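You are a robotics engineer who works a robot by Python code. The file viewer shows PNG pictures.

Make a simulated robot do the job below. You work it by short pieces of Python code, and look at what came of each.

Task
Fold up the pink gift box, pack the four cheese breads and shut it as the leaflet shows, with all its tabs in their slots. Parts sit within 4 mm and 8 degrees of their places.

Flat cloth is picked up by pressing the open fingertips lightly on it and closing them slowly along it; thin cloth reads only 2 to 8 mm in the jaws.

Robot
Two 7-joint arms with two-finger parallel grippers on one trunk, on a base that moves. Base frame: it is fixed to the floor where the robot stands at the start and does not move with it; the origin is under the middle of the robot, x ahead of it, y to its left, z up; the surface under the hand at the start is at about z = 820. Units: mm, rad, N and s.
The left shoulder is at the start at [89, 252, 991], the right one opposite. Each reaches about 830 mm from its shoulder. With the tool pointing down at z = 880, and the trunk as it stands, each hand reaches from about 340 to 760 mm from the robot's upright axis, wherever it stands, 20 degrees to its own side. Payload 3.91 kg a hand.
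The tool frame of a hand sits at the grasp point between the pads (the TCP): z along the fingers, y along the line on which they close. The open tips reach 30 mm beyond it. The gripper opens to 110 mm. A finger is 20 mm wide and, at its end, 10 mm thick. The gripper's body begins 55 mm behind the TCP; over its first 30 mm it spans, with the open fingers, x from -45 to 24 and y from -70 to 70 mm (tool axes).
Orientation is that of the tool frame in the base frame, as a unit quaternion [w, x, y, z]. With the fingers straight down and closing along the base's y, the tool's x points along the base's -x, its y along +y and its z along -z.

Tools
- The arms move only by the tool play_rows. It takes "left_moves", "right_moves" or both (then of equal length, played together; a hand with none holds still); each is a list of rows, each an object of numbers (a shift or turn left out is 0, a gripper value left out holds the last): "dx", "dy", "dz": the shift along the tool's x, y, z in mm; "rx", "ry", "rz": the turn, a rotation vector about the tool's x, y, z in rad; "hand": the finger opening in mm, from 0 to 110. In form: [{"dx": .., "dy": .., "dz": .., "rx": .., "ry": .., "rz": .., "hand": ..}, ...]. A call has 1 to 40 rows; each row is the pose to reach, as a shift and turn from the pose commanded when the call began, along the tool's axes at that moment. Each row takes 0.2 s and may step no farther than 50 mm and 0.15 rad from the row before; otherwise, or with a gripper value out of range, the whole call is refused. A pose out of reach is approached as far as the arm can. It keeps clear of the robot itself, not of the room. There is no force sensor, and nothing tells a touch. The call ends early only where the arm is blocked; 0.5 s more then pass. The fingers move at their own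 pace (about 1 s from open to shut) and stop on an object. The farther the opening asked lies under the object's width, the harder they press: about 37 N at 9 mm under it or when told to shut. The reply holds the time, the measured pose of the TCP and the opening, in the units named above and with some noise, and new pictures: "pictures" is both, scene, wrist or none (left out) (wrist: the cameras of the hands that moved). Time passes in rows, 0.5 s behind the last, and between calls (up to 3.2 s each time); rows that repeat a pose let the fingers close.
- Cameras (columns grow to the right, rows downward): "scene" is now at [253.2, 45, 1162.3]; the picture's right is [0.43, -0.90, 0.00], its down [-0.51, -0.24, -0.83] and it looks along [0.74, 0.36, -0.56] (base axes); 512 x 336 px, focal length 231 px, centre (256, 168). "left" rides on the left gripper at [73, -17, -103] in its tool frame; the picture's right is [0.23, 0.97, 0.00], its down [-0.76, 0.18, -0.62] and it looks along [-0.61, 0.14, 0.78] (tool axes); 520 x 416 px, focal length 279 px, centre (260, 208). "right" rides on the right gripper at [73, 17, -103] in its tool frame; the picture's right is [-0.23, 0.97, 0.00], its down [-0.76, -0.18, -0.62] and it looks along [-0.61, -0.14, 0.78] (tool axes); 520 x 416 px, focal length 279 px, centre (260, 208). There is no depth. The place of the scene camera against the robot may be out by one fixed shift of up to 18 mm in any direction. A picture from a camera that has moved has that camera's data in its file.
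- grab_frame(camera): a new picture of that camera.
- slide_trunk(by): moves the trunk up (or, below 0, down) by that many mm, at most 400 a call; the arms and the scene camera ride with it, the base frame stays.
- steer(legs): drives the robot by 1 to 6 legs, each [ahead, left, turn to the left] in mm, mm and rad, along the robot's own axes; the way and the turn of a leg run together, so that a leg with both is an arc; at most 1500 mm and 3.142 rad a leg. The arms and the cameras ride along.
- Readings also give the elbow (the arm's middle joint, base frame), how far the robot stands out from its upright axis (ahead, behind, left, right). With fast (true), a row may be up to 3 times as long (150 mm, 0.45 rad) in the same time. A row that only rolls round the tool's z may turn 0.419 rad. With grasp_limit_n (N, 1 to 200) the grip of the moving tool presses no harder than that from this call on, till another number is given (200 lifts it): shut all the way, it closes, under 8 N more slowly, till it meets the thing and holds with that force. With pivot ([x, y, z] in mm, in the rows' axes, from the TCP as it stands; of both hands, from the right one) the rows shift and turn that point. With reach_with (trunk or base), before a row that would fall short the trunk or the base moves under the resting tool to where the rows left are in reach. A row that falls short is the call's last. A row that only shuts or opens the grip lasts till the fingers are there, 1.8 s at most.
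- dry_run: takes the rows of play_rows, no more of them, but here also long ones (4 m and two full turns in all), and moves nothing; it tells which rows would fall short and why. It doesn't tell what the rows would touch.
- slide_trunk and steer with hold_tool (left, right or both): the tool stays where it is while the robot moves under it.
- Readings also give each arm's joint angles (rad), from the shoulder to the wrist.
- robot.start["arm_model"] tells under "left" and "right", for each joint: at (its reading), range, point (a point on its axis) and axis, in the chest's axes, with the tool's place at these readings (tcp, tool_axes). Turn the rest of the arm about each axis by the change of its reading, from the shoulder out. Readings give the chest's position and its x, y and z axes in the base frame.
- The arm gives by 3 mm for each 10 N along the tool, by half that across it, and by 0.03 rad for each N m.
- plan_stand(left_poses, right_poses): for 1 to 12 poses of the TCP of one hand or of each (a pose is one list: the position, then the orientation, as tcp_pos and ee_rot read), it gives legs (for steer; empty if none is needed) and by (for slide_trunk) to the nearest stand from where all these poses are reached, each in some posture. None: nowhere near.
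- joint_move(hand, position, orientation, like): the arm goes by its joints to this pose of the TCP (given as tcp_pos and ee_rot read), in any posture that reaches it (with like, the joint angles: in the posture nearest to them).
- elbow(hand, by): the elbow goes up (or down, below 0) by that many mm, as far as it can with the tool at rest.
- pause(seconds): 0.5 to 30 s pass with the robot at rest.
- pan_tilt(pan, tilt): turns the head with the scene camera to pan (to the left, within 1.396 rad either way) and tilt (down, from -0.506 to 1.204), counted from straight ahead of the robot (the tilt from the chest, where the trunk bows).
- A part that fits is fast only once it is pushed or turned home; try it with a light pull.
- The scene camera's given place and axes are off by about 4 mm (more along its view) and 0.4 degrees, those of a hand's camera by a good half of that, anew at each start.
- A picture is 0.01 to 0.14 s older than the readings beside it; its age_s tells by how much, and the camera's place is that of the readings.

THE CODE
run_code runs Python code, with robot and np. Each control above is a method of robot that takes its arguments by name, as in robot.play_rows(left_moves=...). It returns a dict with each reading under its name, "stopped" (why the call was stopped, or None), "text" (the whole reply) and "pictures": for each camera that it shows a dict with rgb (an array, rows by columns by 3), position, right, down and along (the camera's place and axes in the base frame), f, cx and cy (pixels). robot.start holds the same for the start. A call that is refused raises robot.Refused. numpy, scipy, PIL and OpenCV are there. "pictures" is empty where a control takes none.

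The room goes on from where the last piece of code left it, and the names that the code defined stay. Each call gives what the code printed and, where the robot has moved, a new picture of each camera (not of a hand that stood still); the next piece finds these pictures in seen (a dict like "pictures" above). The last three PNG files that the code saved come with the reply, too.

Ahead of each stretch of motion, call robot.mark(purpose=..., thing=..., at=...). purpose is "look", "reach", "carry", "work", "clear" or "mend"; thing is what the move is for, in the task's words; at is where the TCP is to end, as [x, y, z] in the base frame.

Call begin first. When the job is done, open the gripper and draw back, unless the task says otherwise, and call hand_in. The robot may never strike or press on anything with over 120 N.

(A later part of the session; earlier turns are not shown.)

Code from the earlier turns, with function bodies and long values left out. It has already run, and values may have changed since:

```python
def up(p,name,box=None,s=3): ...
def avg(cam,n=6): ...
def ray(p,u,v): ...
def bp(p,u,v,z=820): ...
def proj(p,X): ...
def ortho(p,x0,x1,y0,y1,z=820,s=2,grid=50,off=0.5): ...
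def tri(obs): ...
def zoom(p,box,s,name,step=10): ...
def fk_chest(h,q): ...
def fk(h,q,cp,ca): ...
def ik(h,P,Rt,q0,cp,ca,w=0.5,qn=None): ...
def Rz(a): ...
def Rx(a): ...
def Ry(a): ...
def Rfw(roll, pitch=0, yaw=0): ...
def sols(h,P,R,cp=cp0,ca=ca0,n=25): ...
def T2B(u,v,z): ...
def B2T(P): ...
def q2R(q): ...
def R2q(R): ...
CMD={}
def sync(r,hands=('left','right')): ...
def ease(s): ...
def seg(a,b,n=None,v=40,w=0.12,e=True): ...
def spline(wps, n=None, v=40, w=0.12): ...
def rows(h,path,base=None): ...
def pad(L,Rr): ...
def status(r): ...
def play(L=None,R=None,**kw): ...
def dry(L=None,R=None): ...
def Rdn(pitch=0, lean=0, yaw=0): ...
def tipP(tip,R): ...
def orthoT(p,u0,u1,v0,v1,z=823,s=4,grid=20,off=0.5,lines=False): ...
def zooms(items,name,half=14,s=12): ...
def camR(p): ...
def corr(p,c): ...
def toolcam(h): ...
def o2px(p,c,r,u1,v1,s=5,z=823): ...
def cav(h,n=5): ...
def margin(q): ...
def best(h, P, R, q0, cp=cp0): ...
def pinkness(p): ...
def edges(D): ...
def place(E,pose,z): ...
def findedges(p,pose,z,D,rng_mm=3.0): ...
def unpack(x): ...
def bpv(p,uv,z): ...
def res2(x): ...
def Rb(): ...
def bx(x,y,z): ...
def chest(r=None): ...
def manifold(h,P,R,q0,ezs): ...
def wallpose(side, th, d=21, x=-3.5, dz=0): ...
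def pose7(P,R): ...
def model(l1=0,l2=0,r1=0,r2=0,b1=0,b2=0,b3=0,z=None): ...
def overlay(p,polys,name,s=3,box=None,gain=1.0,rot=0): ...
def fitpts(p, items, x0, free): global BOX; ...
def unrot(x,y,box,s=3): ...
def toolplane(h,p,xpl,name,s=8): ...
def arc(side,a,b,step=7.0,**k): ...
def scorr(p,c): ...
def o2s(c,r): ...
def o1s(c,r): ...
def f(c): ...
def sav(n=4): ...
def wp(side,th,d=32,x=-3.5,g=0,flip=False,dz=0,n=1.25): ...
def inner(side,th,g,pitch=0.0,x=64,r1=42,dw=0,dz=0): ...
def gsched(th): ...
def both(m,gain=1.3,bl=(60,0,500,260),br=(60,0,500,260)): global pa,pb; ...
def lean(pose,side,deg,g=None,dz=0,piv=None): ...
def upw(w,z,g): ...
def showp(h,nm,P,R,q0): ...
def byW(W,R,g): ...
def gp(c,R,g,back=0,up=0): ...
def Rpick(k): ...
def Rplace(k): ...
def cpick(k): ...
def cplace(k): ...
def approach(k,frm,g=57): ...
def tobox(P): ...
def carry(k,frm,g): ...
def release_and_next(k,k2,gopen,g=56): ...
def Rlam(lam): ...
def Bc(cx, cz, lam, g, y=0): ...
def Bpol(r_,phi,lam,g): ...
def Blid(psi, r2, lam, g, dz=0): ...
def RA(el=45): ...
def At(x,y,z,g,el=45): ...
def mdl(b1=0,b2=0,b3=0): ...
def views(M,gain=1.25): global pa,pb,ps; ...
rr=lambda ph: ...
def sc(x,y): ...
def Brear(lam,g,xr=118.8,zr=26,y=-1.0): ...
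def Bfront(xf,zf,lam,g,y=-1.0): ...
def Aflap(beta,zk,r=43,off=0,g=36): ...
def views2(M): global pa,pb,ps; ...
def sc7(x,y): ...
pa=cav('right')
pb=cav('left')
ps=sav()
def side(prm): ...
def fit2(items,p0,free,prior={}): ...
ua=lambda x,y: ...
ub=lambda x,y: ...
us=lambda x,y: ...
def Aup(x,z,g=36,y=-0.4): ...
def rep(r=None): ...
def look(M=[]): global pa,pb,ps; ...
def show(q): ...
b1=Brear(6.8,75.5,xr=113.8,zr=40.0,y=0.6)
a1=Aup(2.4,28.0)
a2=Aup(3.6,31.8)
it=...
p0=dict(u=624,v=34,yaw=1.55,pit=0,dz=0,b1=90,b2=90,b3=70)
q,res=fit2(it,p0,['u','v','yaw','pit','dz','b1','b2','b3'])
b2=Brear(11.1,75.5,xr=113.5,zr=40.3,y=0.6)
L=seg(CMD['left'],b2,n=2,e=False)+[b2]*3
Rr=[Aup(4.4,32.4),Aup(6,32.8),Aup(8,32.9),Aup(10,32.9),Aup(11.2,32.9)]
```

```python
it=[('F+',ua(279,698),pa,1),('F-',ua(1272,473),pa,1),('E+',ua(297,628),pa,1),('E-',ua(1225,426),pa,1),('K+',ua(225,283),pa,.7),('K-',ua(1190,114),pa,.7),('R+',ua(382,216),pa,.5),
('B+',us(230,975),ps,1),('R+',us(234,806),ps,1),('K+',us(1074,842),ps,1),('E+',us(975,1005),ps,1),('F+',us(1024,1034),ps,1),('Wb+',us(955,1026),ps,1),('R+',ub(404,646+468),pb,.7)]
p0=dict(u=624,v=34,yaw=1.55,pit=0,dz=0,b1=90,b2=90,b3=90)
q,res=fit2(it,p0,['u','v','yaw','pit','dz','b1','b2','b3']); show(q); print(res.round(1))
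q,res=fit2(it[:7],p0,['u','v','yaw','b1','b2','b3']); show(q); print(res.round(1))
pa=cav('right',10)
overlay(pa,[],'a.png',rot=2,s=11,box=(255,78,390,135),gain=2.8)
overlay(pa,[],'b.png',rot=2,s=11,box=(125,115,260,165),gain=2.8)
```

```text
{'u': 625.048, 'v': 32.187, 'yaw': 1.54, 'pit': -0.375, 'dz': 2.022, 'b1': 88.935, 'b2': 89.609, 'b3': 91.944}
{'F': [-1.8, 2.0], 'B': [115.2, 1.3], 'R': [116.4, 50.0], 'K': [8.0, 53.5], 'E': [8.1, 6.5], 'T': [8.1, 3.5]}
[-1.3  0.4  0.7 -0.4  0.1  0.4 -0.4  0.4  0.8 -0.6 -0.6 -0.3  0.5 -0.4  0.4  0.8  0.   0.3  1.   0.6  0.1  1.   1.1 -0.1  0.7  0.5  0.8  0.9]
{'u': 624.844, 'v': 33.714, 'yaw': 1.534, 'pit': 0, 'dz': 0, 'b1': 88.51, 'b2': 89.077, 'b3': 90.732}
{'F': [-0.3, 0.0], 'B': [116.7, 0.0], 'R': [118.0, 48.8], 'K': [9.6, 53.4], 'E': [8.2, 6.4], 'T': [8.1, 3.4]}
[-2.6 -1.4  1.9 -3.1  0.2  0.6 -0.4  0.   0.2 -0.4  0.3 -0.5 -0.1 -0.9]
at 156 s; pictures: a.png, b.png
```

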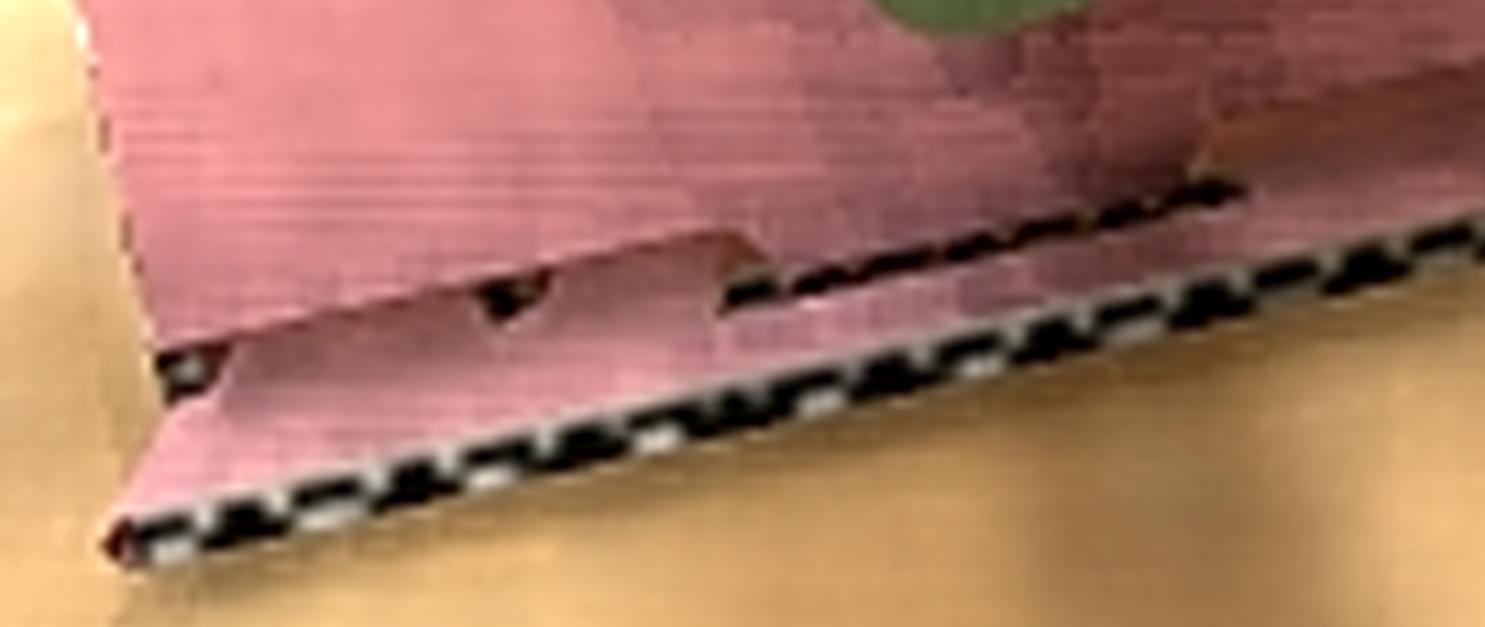

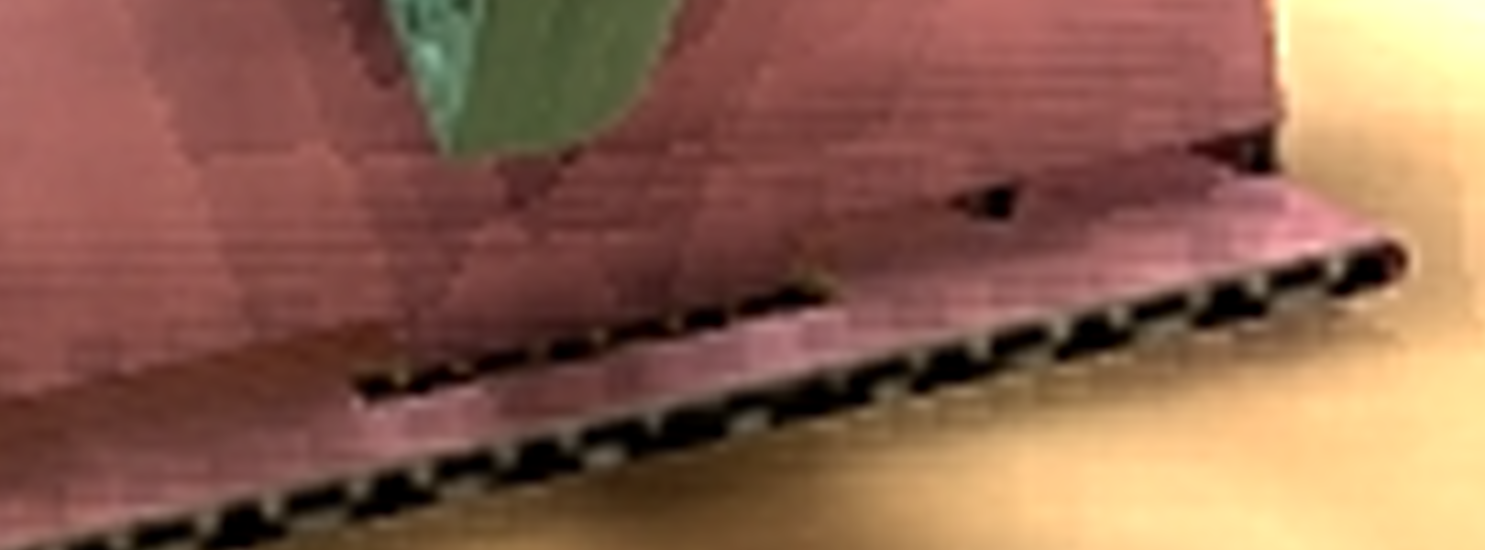

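```python
b2=Brear(5.6,75.5,xr=113.6,zr=38.0,y=0.6)
L=seg(CMD['left'],b2,n=5)
Rr=seg(CMD['right'],Aup(10.8,26.8),n=5)
robot.mark(purpose='work',thing='front tabs of the gift box into their slots',at=Rr[-1][0].tolist())
r=play(L=L,R=Rr)
rep(); look()
overlay(pa,[],'b.png',rot=2,s=6,box=(125,70,390,170),gain=2.8)
```

```text
t 157.9 stopped None
  left T [627.9 115.3 897.2] err [1.7 2.4 4.4] [-0.005 -0.004  0.004] open 76.5 q [2.52, 0.17, -1.7, 1.68, 1.9, -1.37, 1.45]
  right T [624.   12.4 863.5] err [-0.6 -4.4  1. ] [-0.005  0.    -0.   ] open 35.7 q [2.39, 1.05, -1.82, 2.1, 2.11, -0.8, -0.73]
["left joints allow a turn about the tool's z of: [4.363, -1.745]", "right joints allow a turn about the tool's z of: [4.189, -2.269]"]
act B rear [116.3  -1.   42.1] front [40.2 -1.3 50. ] 76.5
cmd B rear [113.6   0.6  38. ] front [38.5  0.6 45.4] 75.5
act A lower/upper [array([-7.4,  0.1, 14.1]), array([ 6.3,  0.1, 27.7])]
cmd A lower/upper [array([-2.8, -0.4, 13.2]), array([10.8, -0.4, 26.8])]
at 158 s; pictures: scene, right, left, a.png, c.png, b.png
```

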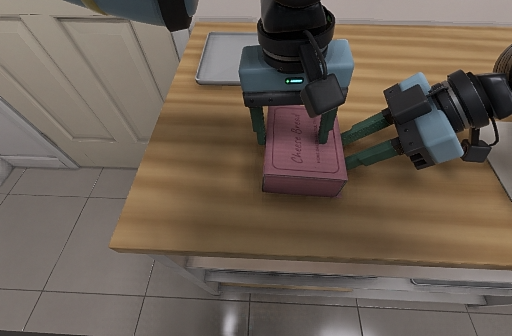

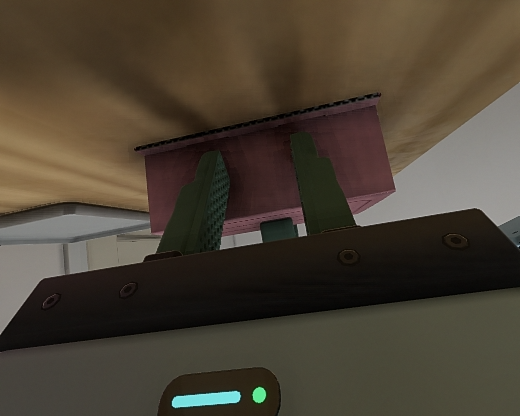

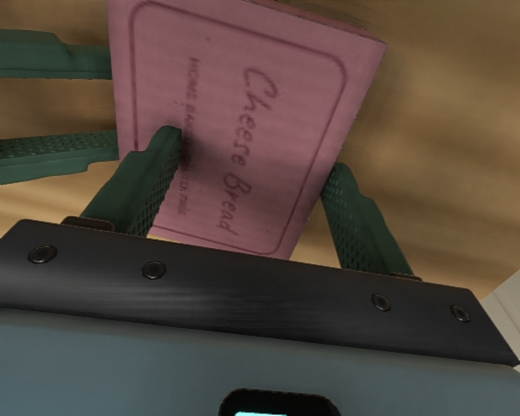

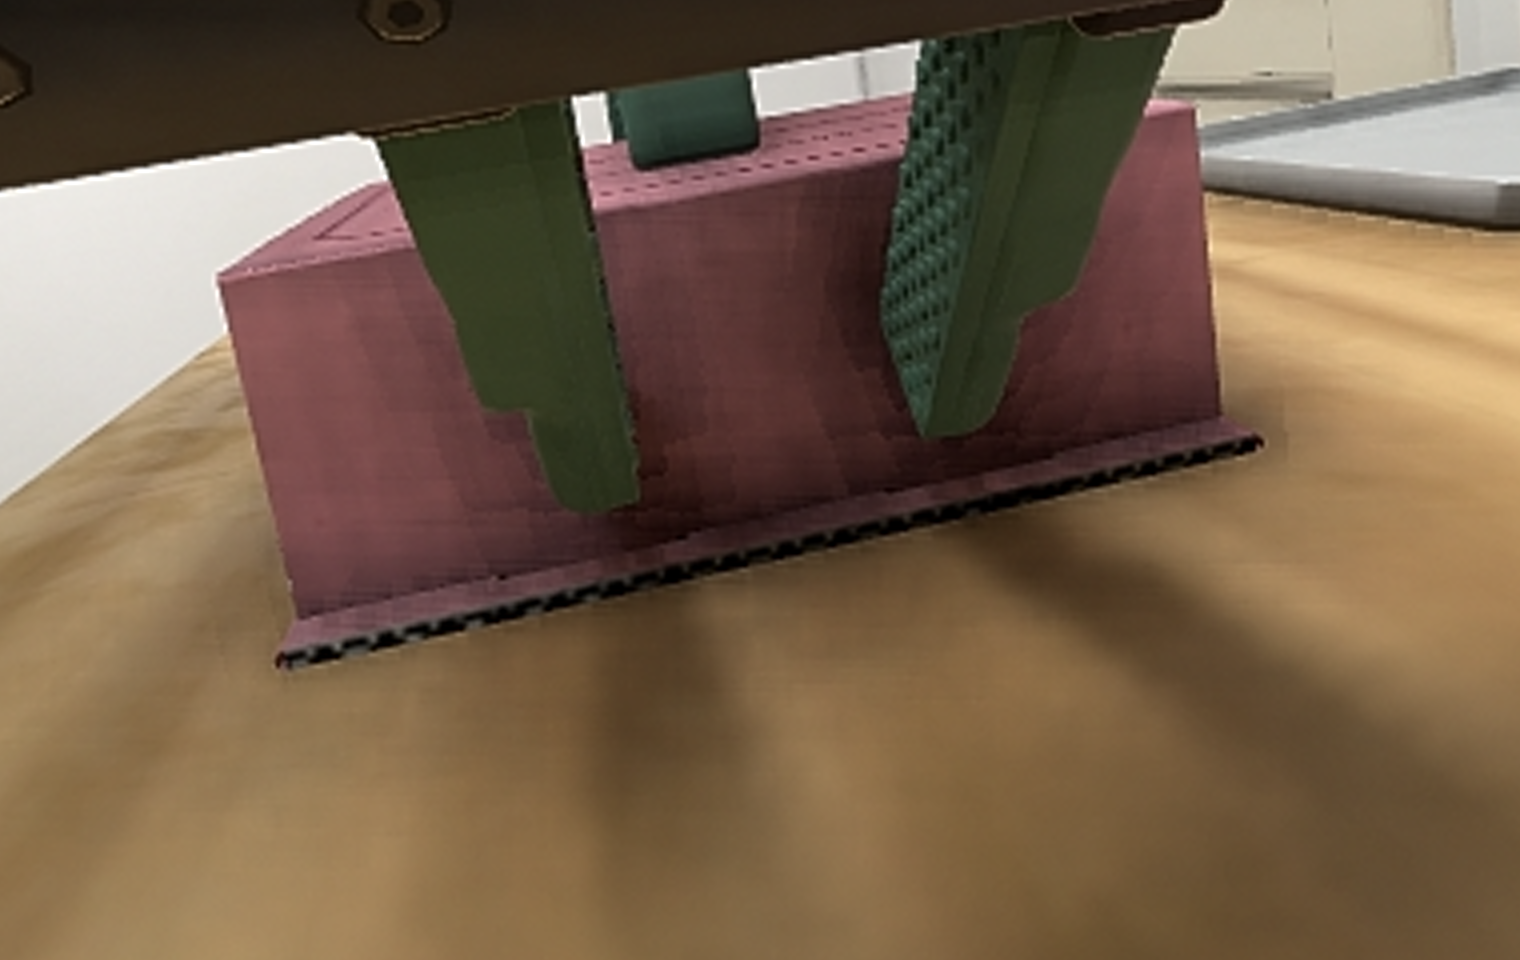

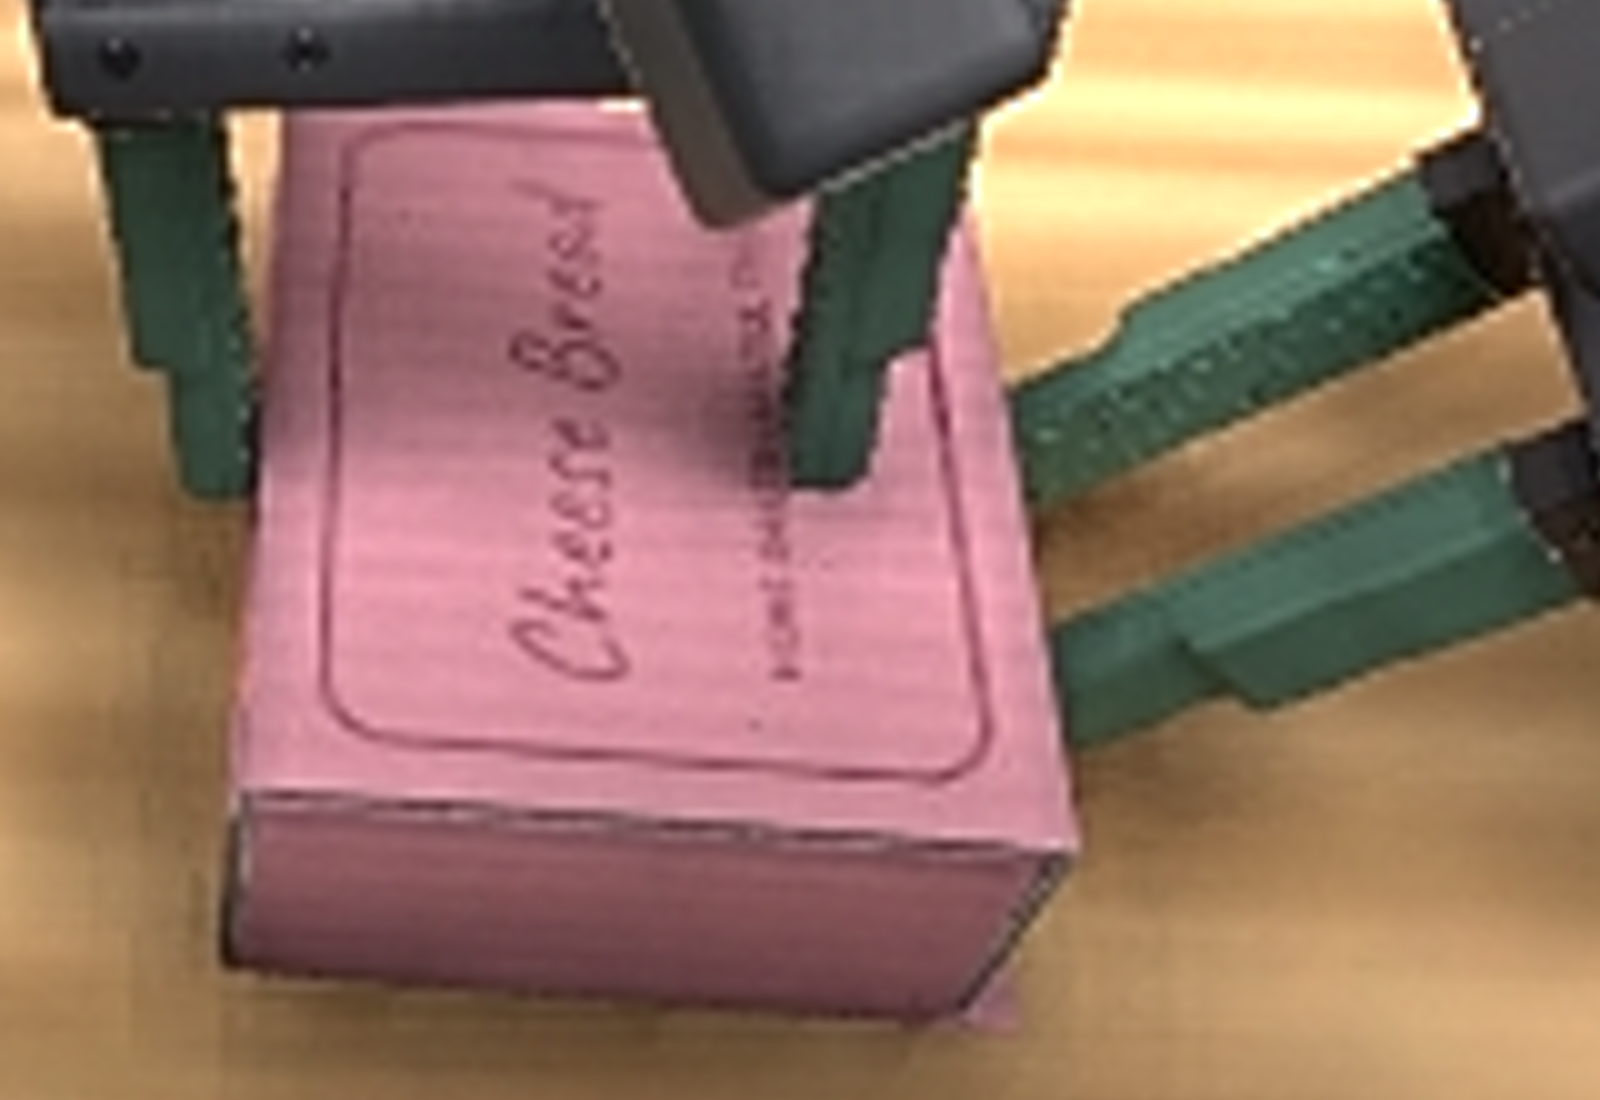

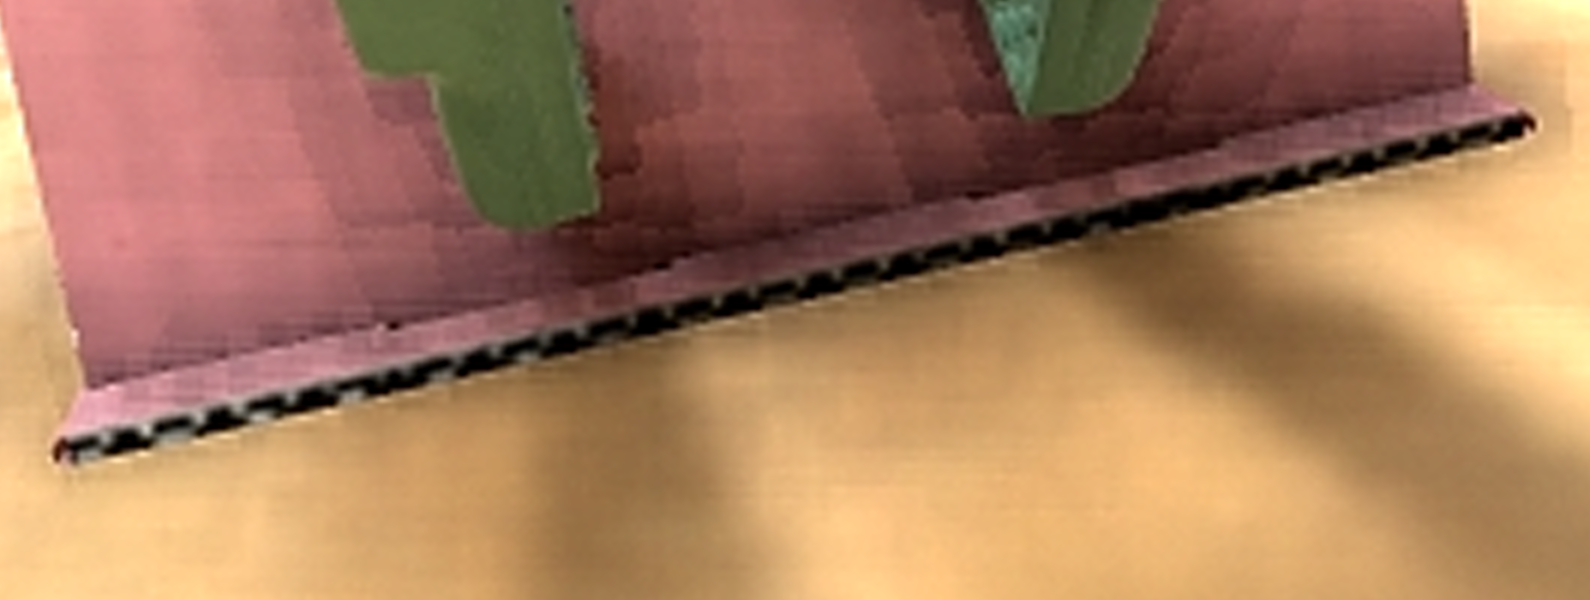

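```python
b0=CMD['left']; b1=Brear(5.6,75.5,xr=115.5,zr=38.0,y=0.6); b2=Brear(5.6,75.5,xr=117.5,zr=42.5,y=0.6); b3=Brear(5.6,75.5,xr=120,zr=47.5,y=0.6)
L=seg(b0,b1,n=3,e=False)+[b1]+seg(b1,b2,n=2,e=False)+seg(b2,b3,n=2,e=False)
Rr=[Aup(9.3,27),Aup(6.5,27.3),Aup(3,27.8),Aup(-1,28.5),Aup(-6,30),Aup(-11,32),Aup(-15,34),Aup(-17,35)]
robot.mark(purpose='clear',thing='gift box',at=Rr[-1][0].tolist())
r=play(L=L,R=Rr)
rep(); look()
overlay(pa,[],'b.png',rot=2,s=6,box=(125,70,390,190),gain=2.8)
```

```text
t 159.9 stopped None
  left T [626.7 119.6 902.5] err [0.3 0.3 0.2] [-0.001 -0.    -0.   ] open 75.7 q [2.52, 0.18, -1.7, 1.69, 1.9, -1.38, 1.44]
  right T [624.3 -11.3 869.6] err [ 0.4 -0.2 -1.1] [0.004 0.001 0.002] open 35.7 q [2.38, 1.12, -1.81, 2.09, 2.15, -0.85, -0.81]
["left joints allow a turn about the tool's z of: [4.363, -1.745]", "right joints allow a turn about the tool's z of: [3.665, -2.269]"]
act B rear [120.3   0.3  47.6] front [45.   0.3 55.1] 75.7
cmd B rear [120.    0.6  47.5] front [44.9  0.6 54.9] 75.5
act A lower/upper [array([-30.7,  -0.7,  20.3]), array([-17.2,  -0.7,  34. ])]
cmd A lower/upper [array([-30.6,  -0.4,  21.4]), array([-17. ,  -0.4,  35. ])]
at 160 s; pictures: scene, right, left, a.png, c.png, b.png
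```

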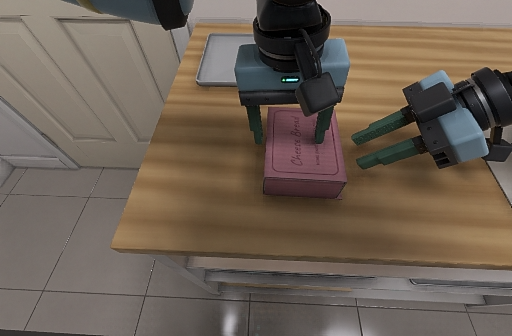

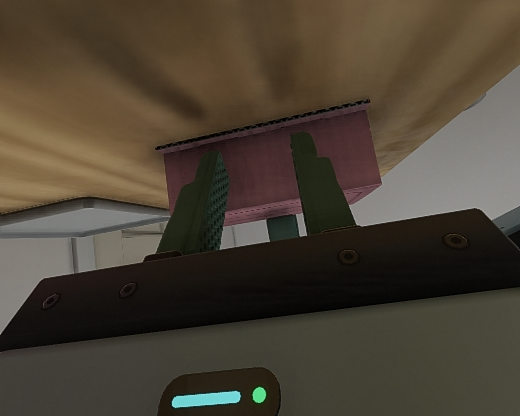

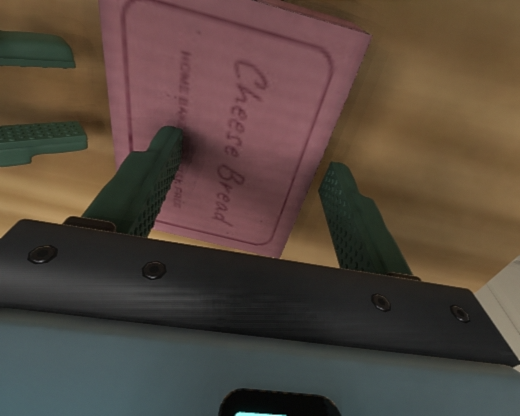

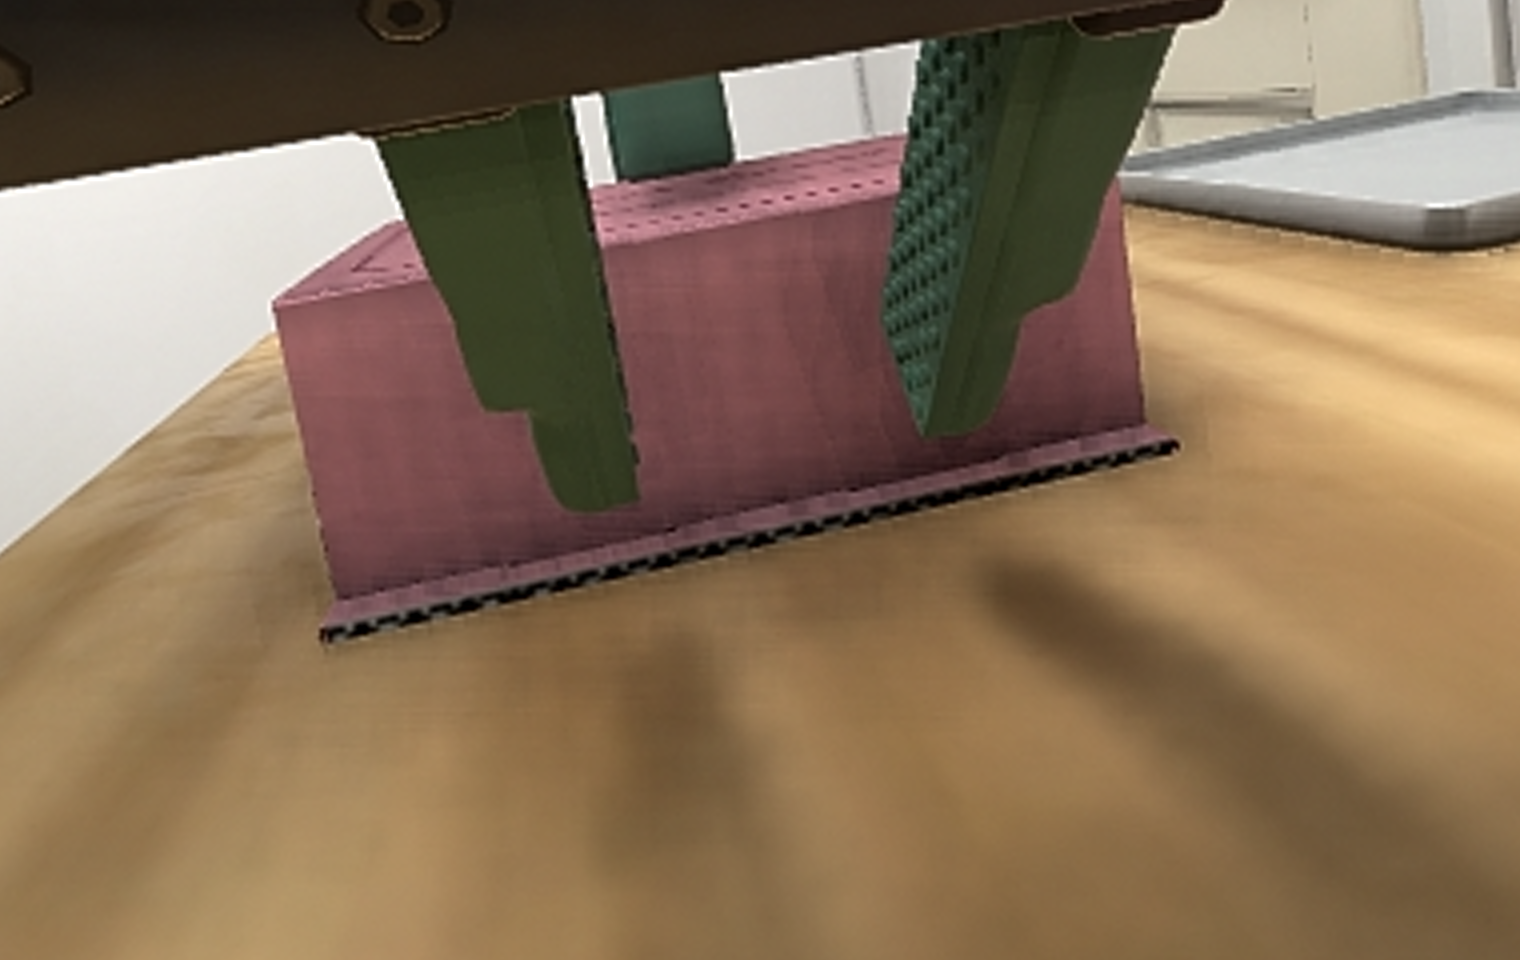

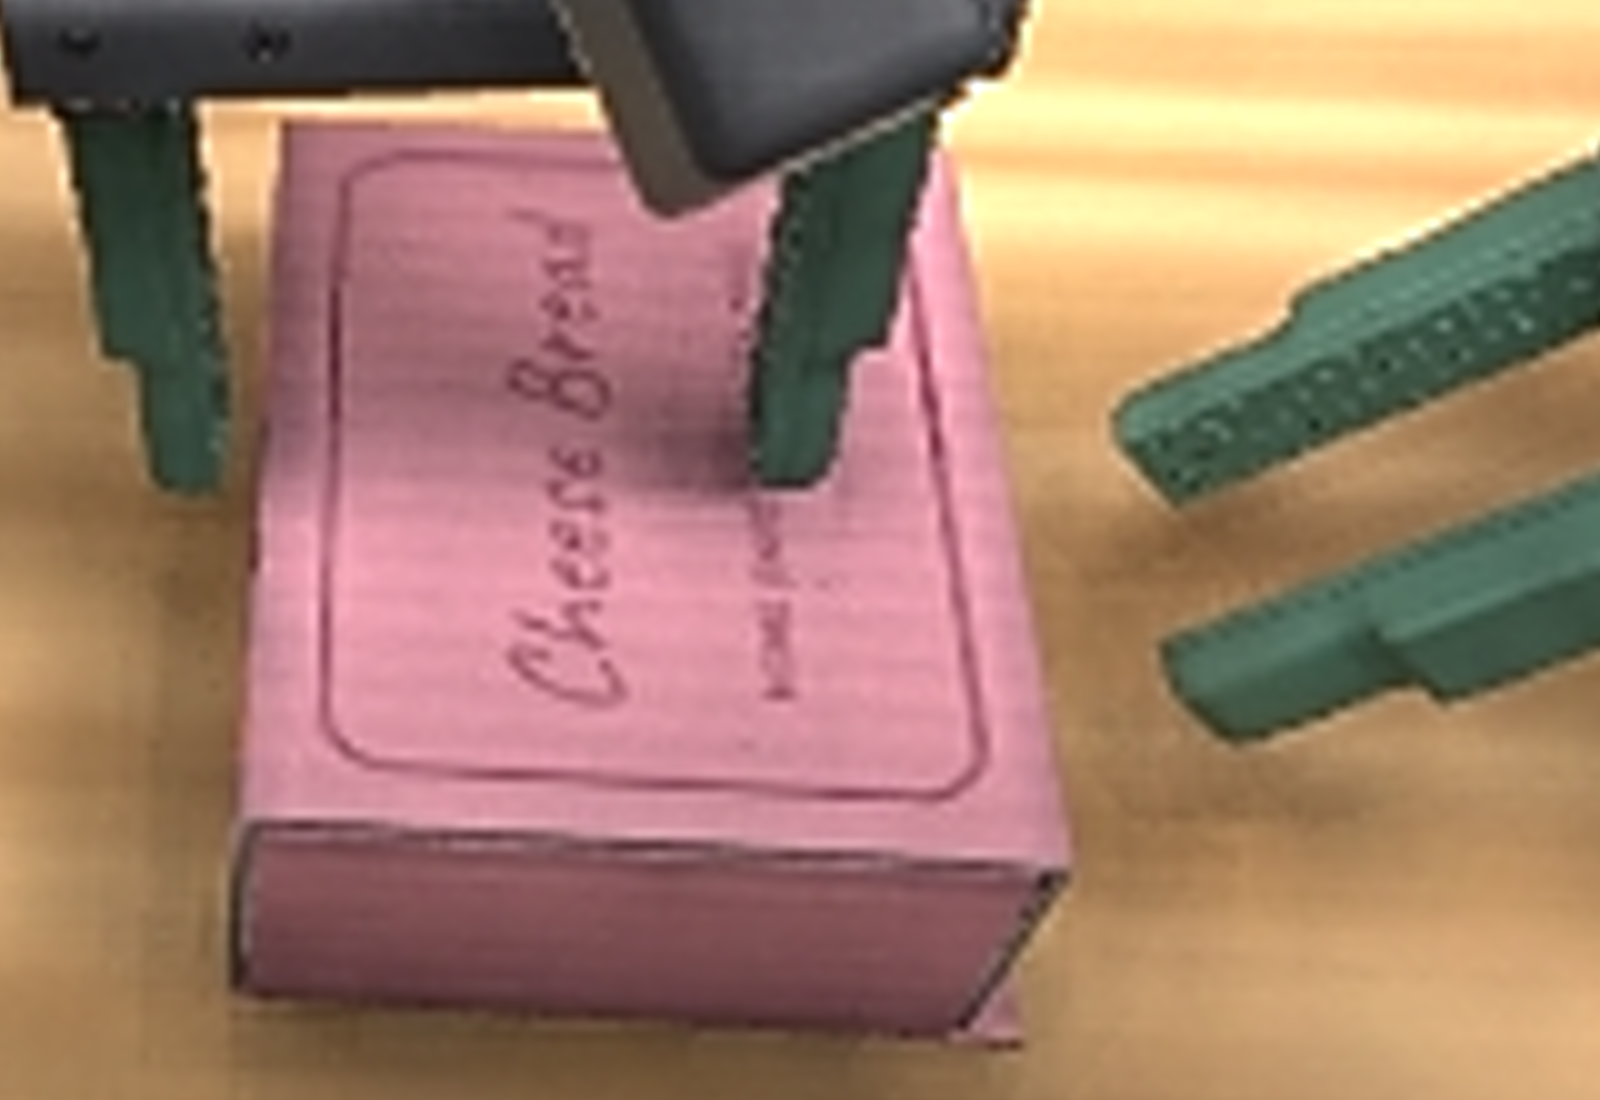

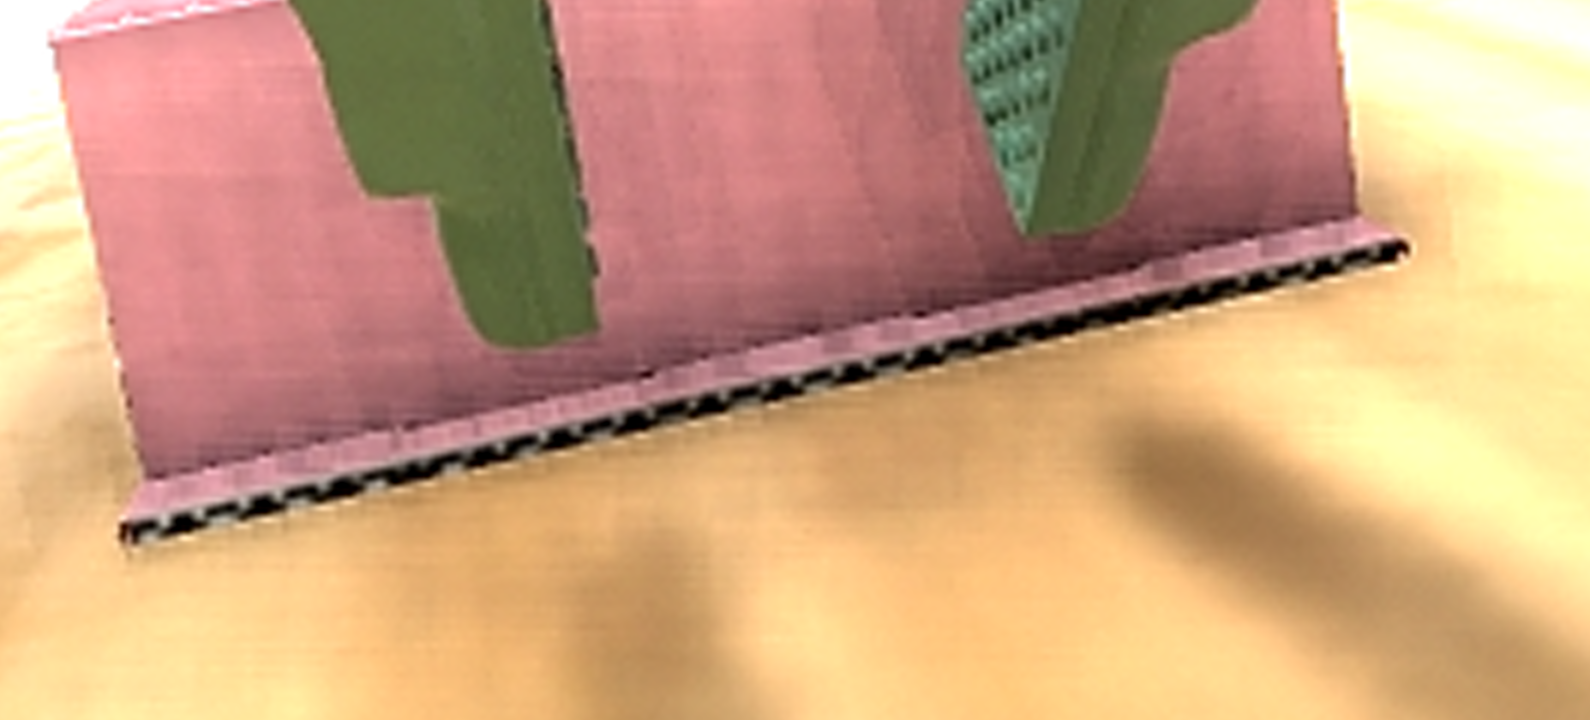

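```python
bl=CMD['left']; ar=CMD['right']
up_=lambda c,x,y,z,g:[c[0]+Rb()@np.array([x,y,0.])+[0,0,z],c[1],g]
L=spline([bl,up_(bl,4,0,30,80),up_(bl,60,40,115,110)],n=7)
Rr=spline([ar,up_(ar,-6,4,30,55),up_(ar,-22,55,120,110)],n=7)
o=dry(L=L,R=Rr)
if 'every row is in reach' in o['text']:
    robot.mark(purpose='clear',thing='gift box',at=L[-1][0].tolist())
    r=play(L=L,R=Rr)
    ps=sav(8); pa=cav('right',8); pb=cav('left',8)
    overlay(ps,[],'c.png',s=10,box=(240,95,400,205),gain=1.7)
    overlay(pa,[],'a.png',rot=2,s=3,gain=1.5); overlay(pb,[],'b.png',rot=2,s=3,gain=1.2)
```

```text
every row is in reach
t 161.9 stopped None
  left T [ 588.1  180.9 1017.7] err [0.1 0.5 0.4] [ 0.001 -0.001 -0.   ] open 109.7 q [2.65, 0.36, -1.49, 1.8, 2.06, -1.6, 1.47]
  right T [567.4 -33.4 991.3] err [-0.9 -1.8  0.6] [-0.001 -0.001 -0.002] open 109.7 q [2.6, 1.25, -1.63, 2.21, 2.31, -1.1, -0.63]
["left joints allow a turn about the tool's z of: [4.538, -1.571]", "right joints allow a turn about the tool's z of: [3.665, -2.443]"]
at 162 s; pictures: scene, right, left, c.png, a.png, b.png
```

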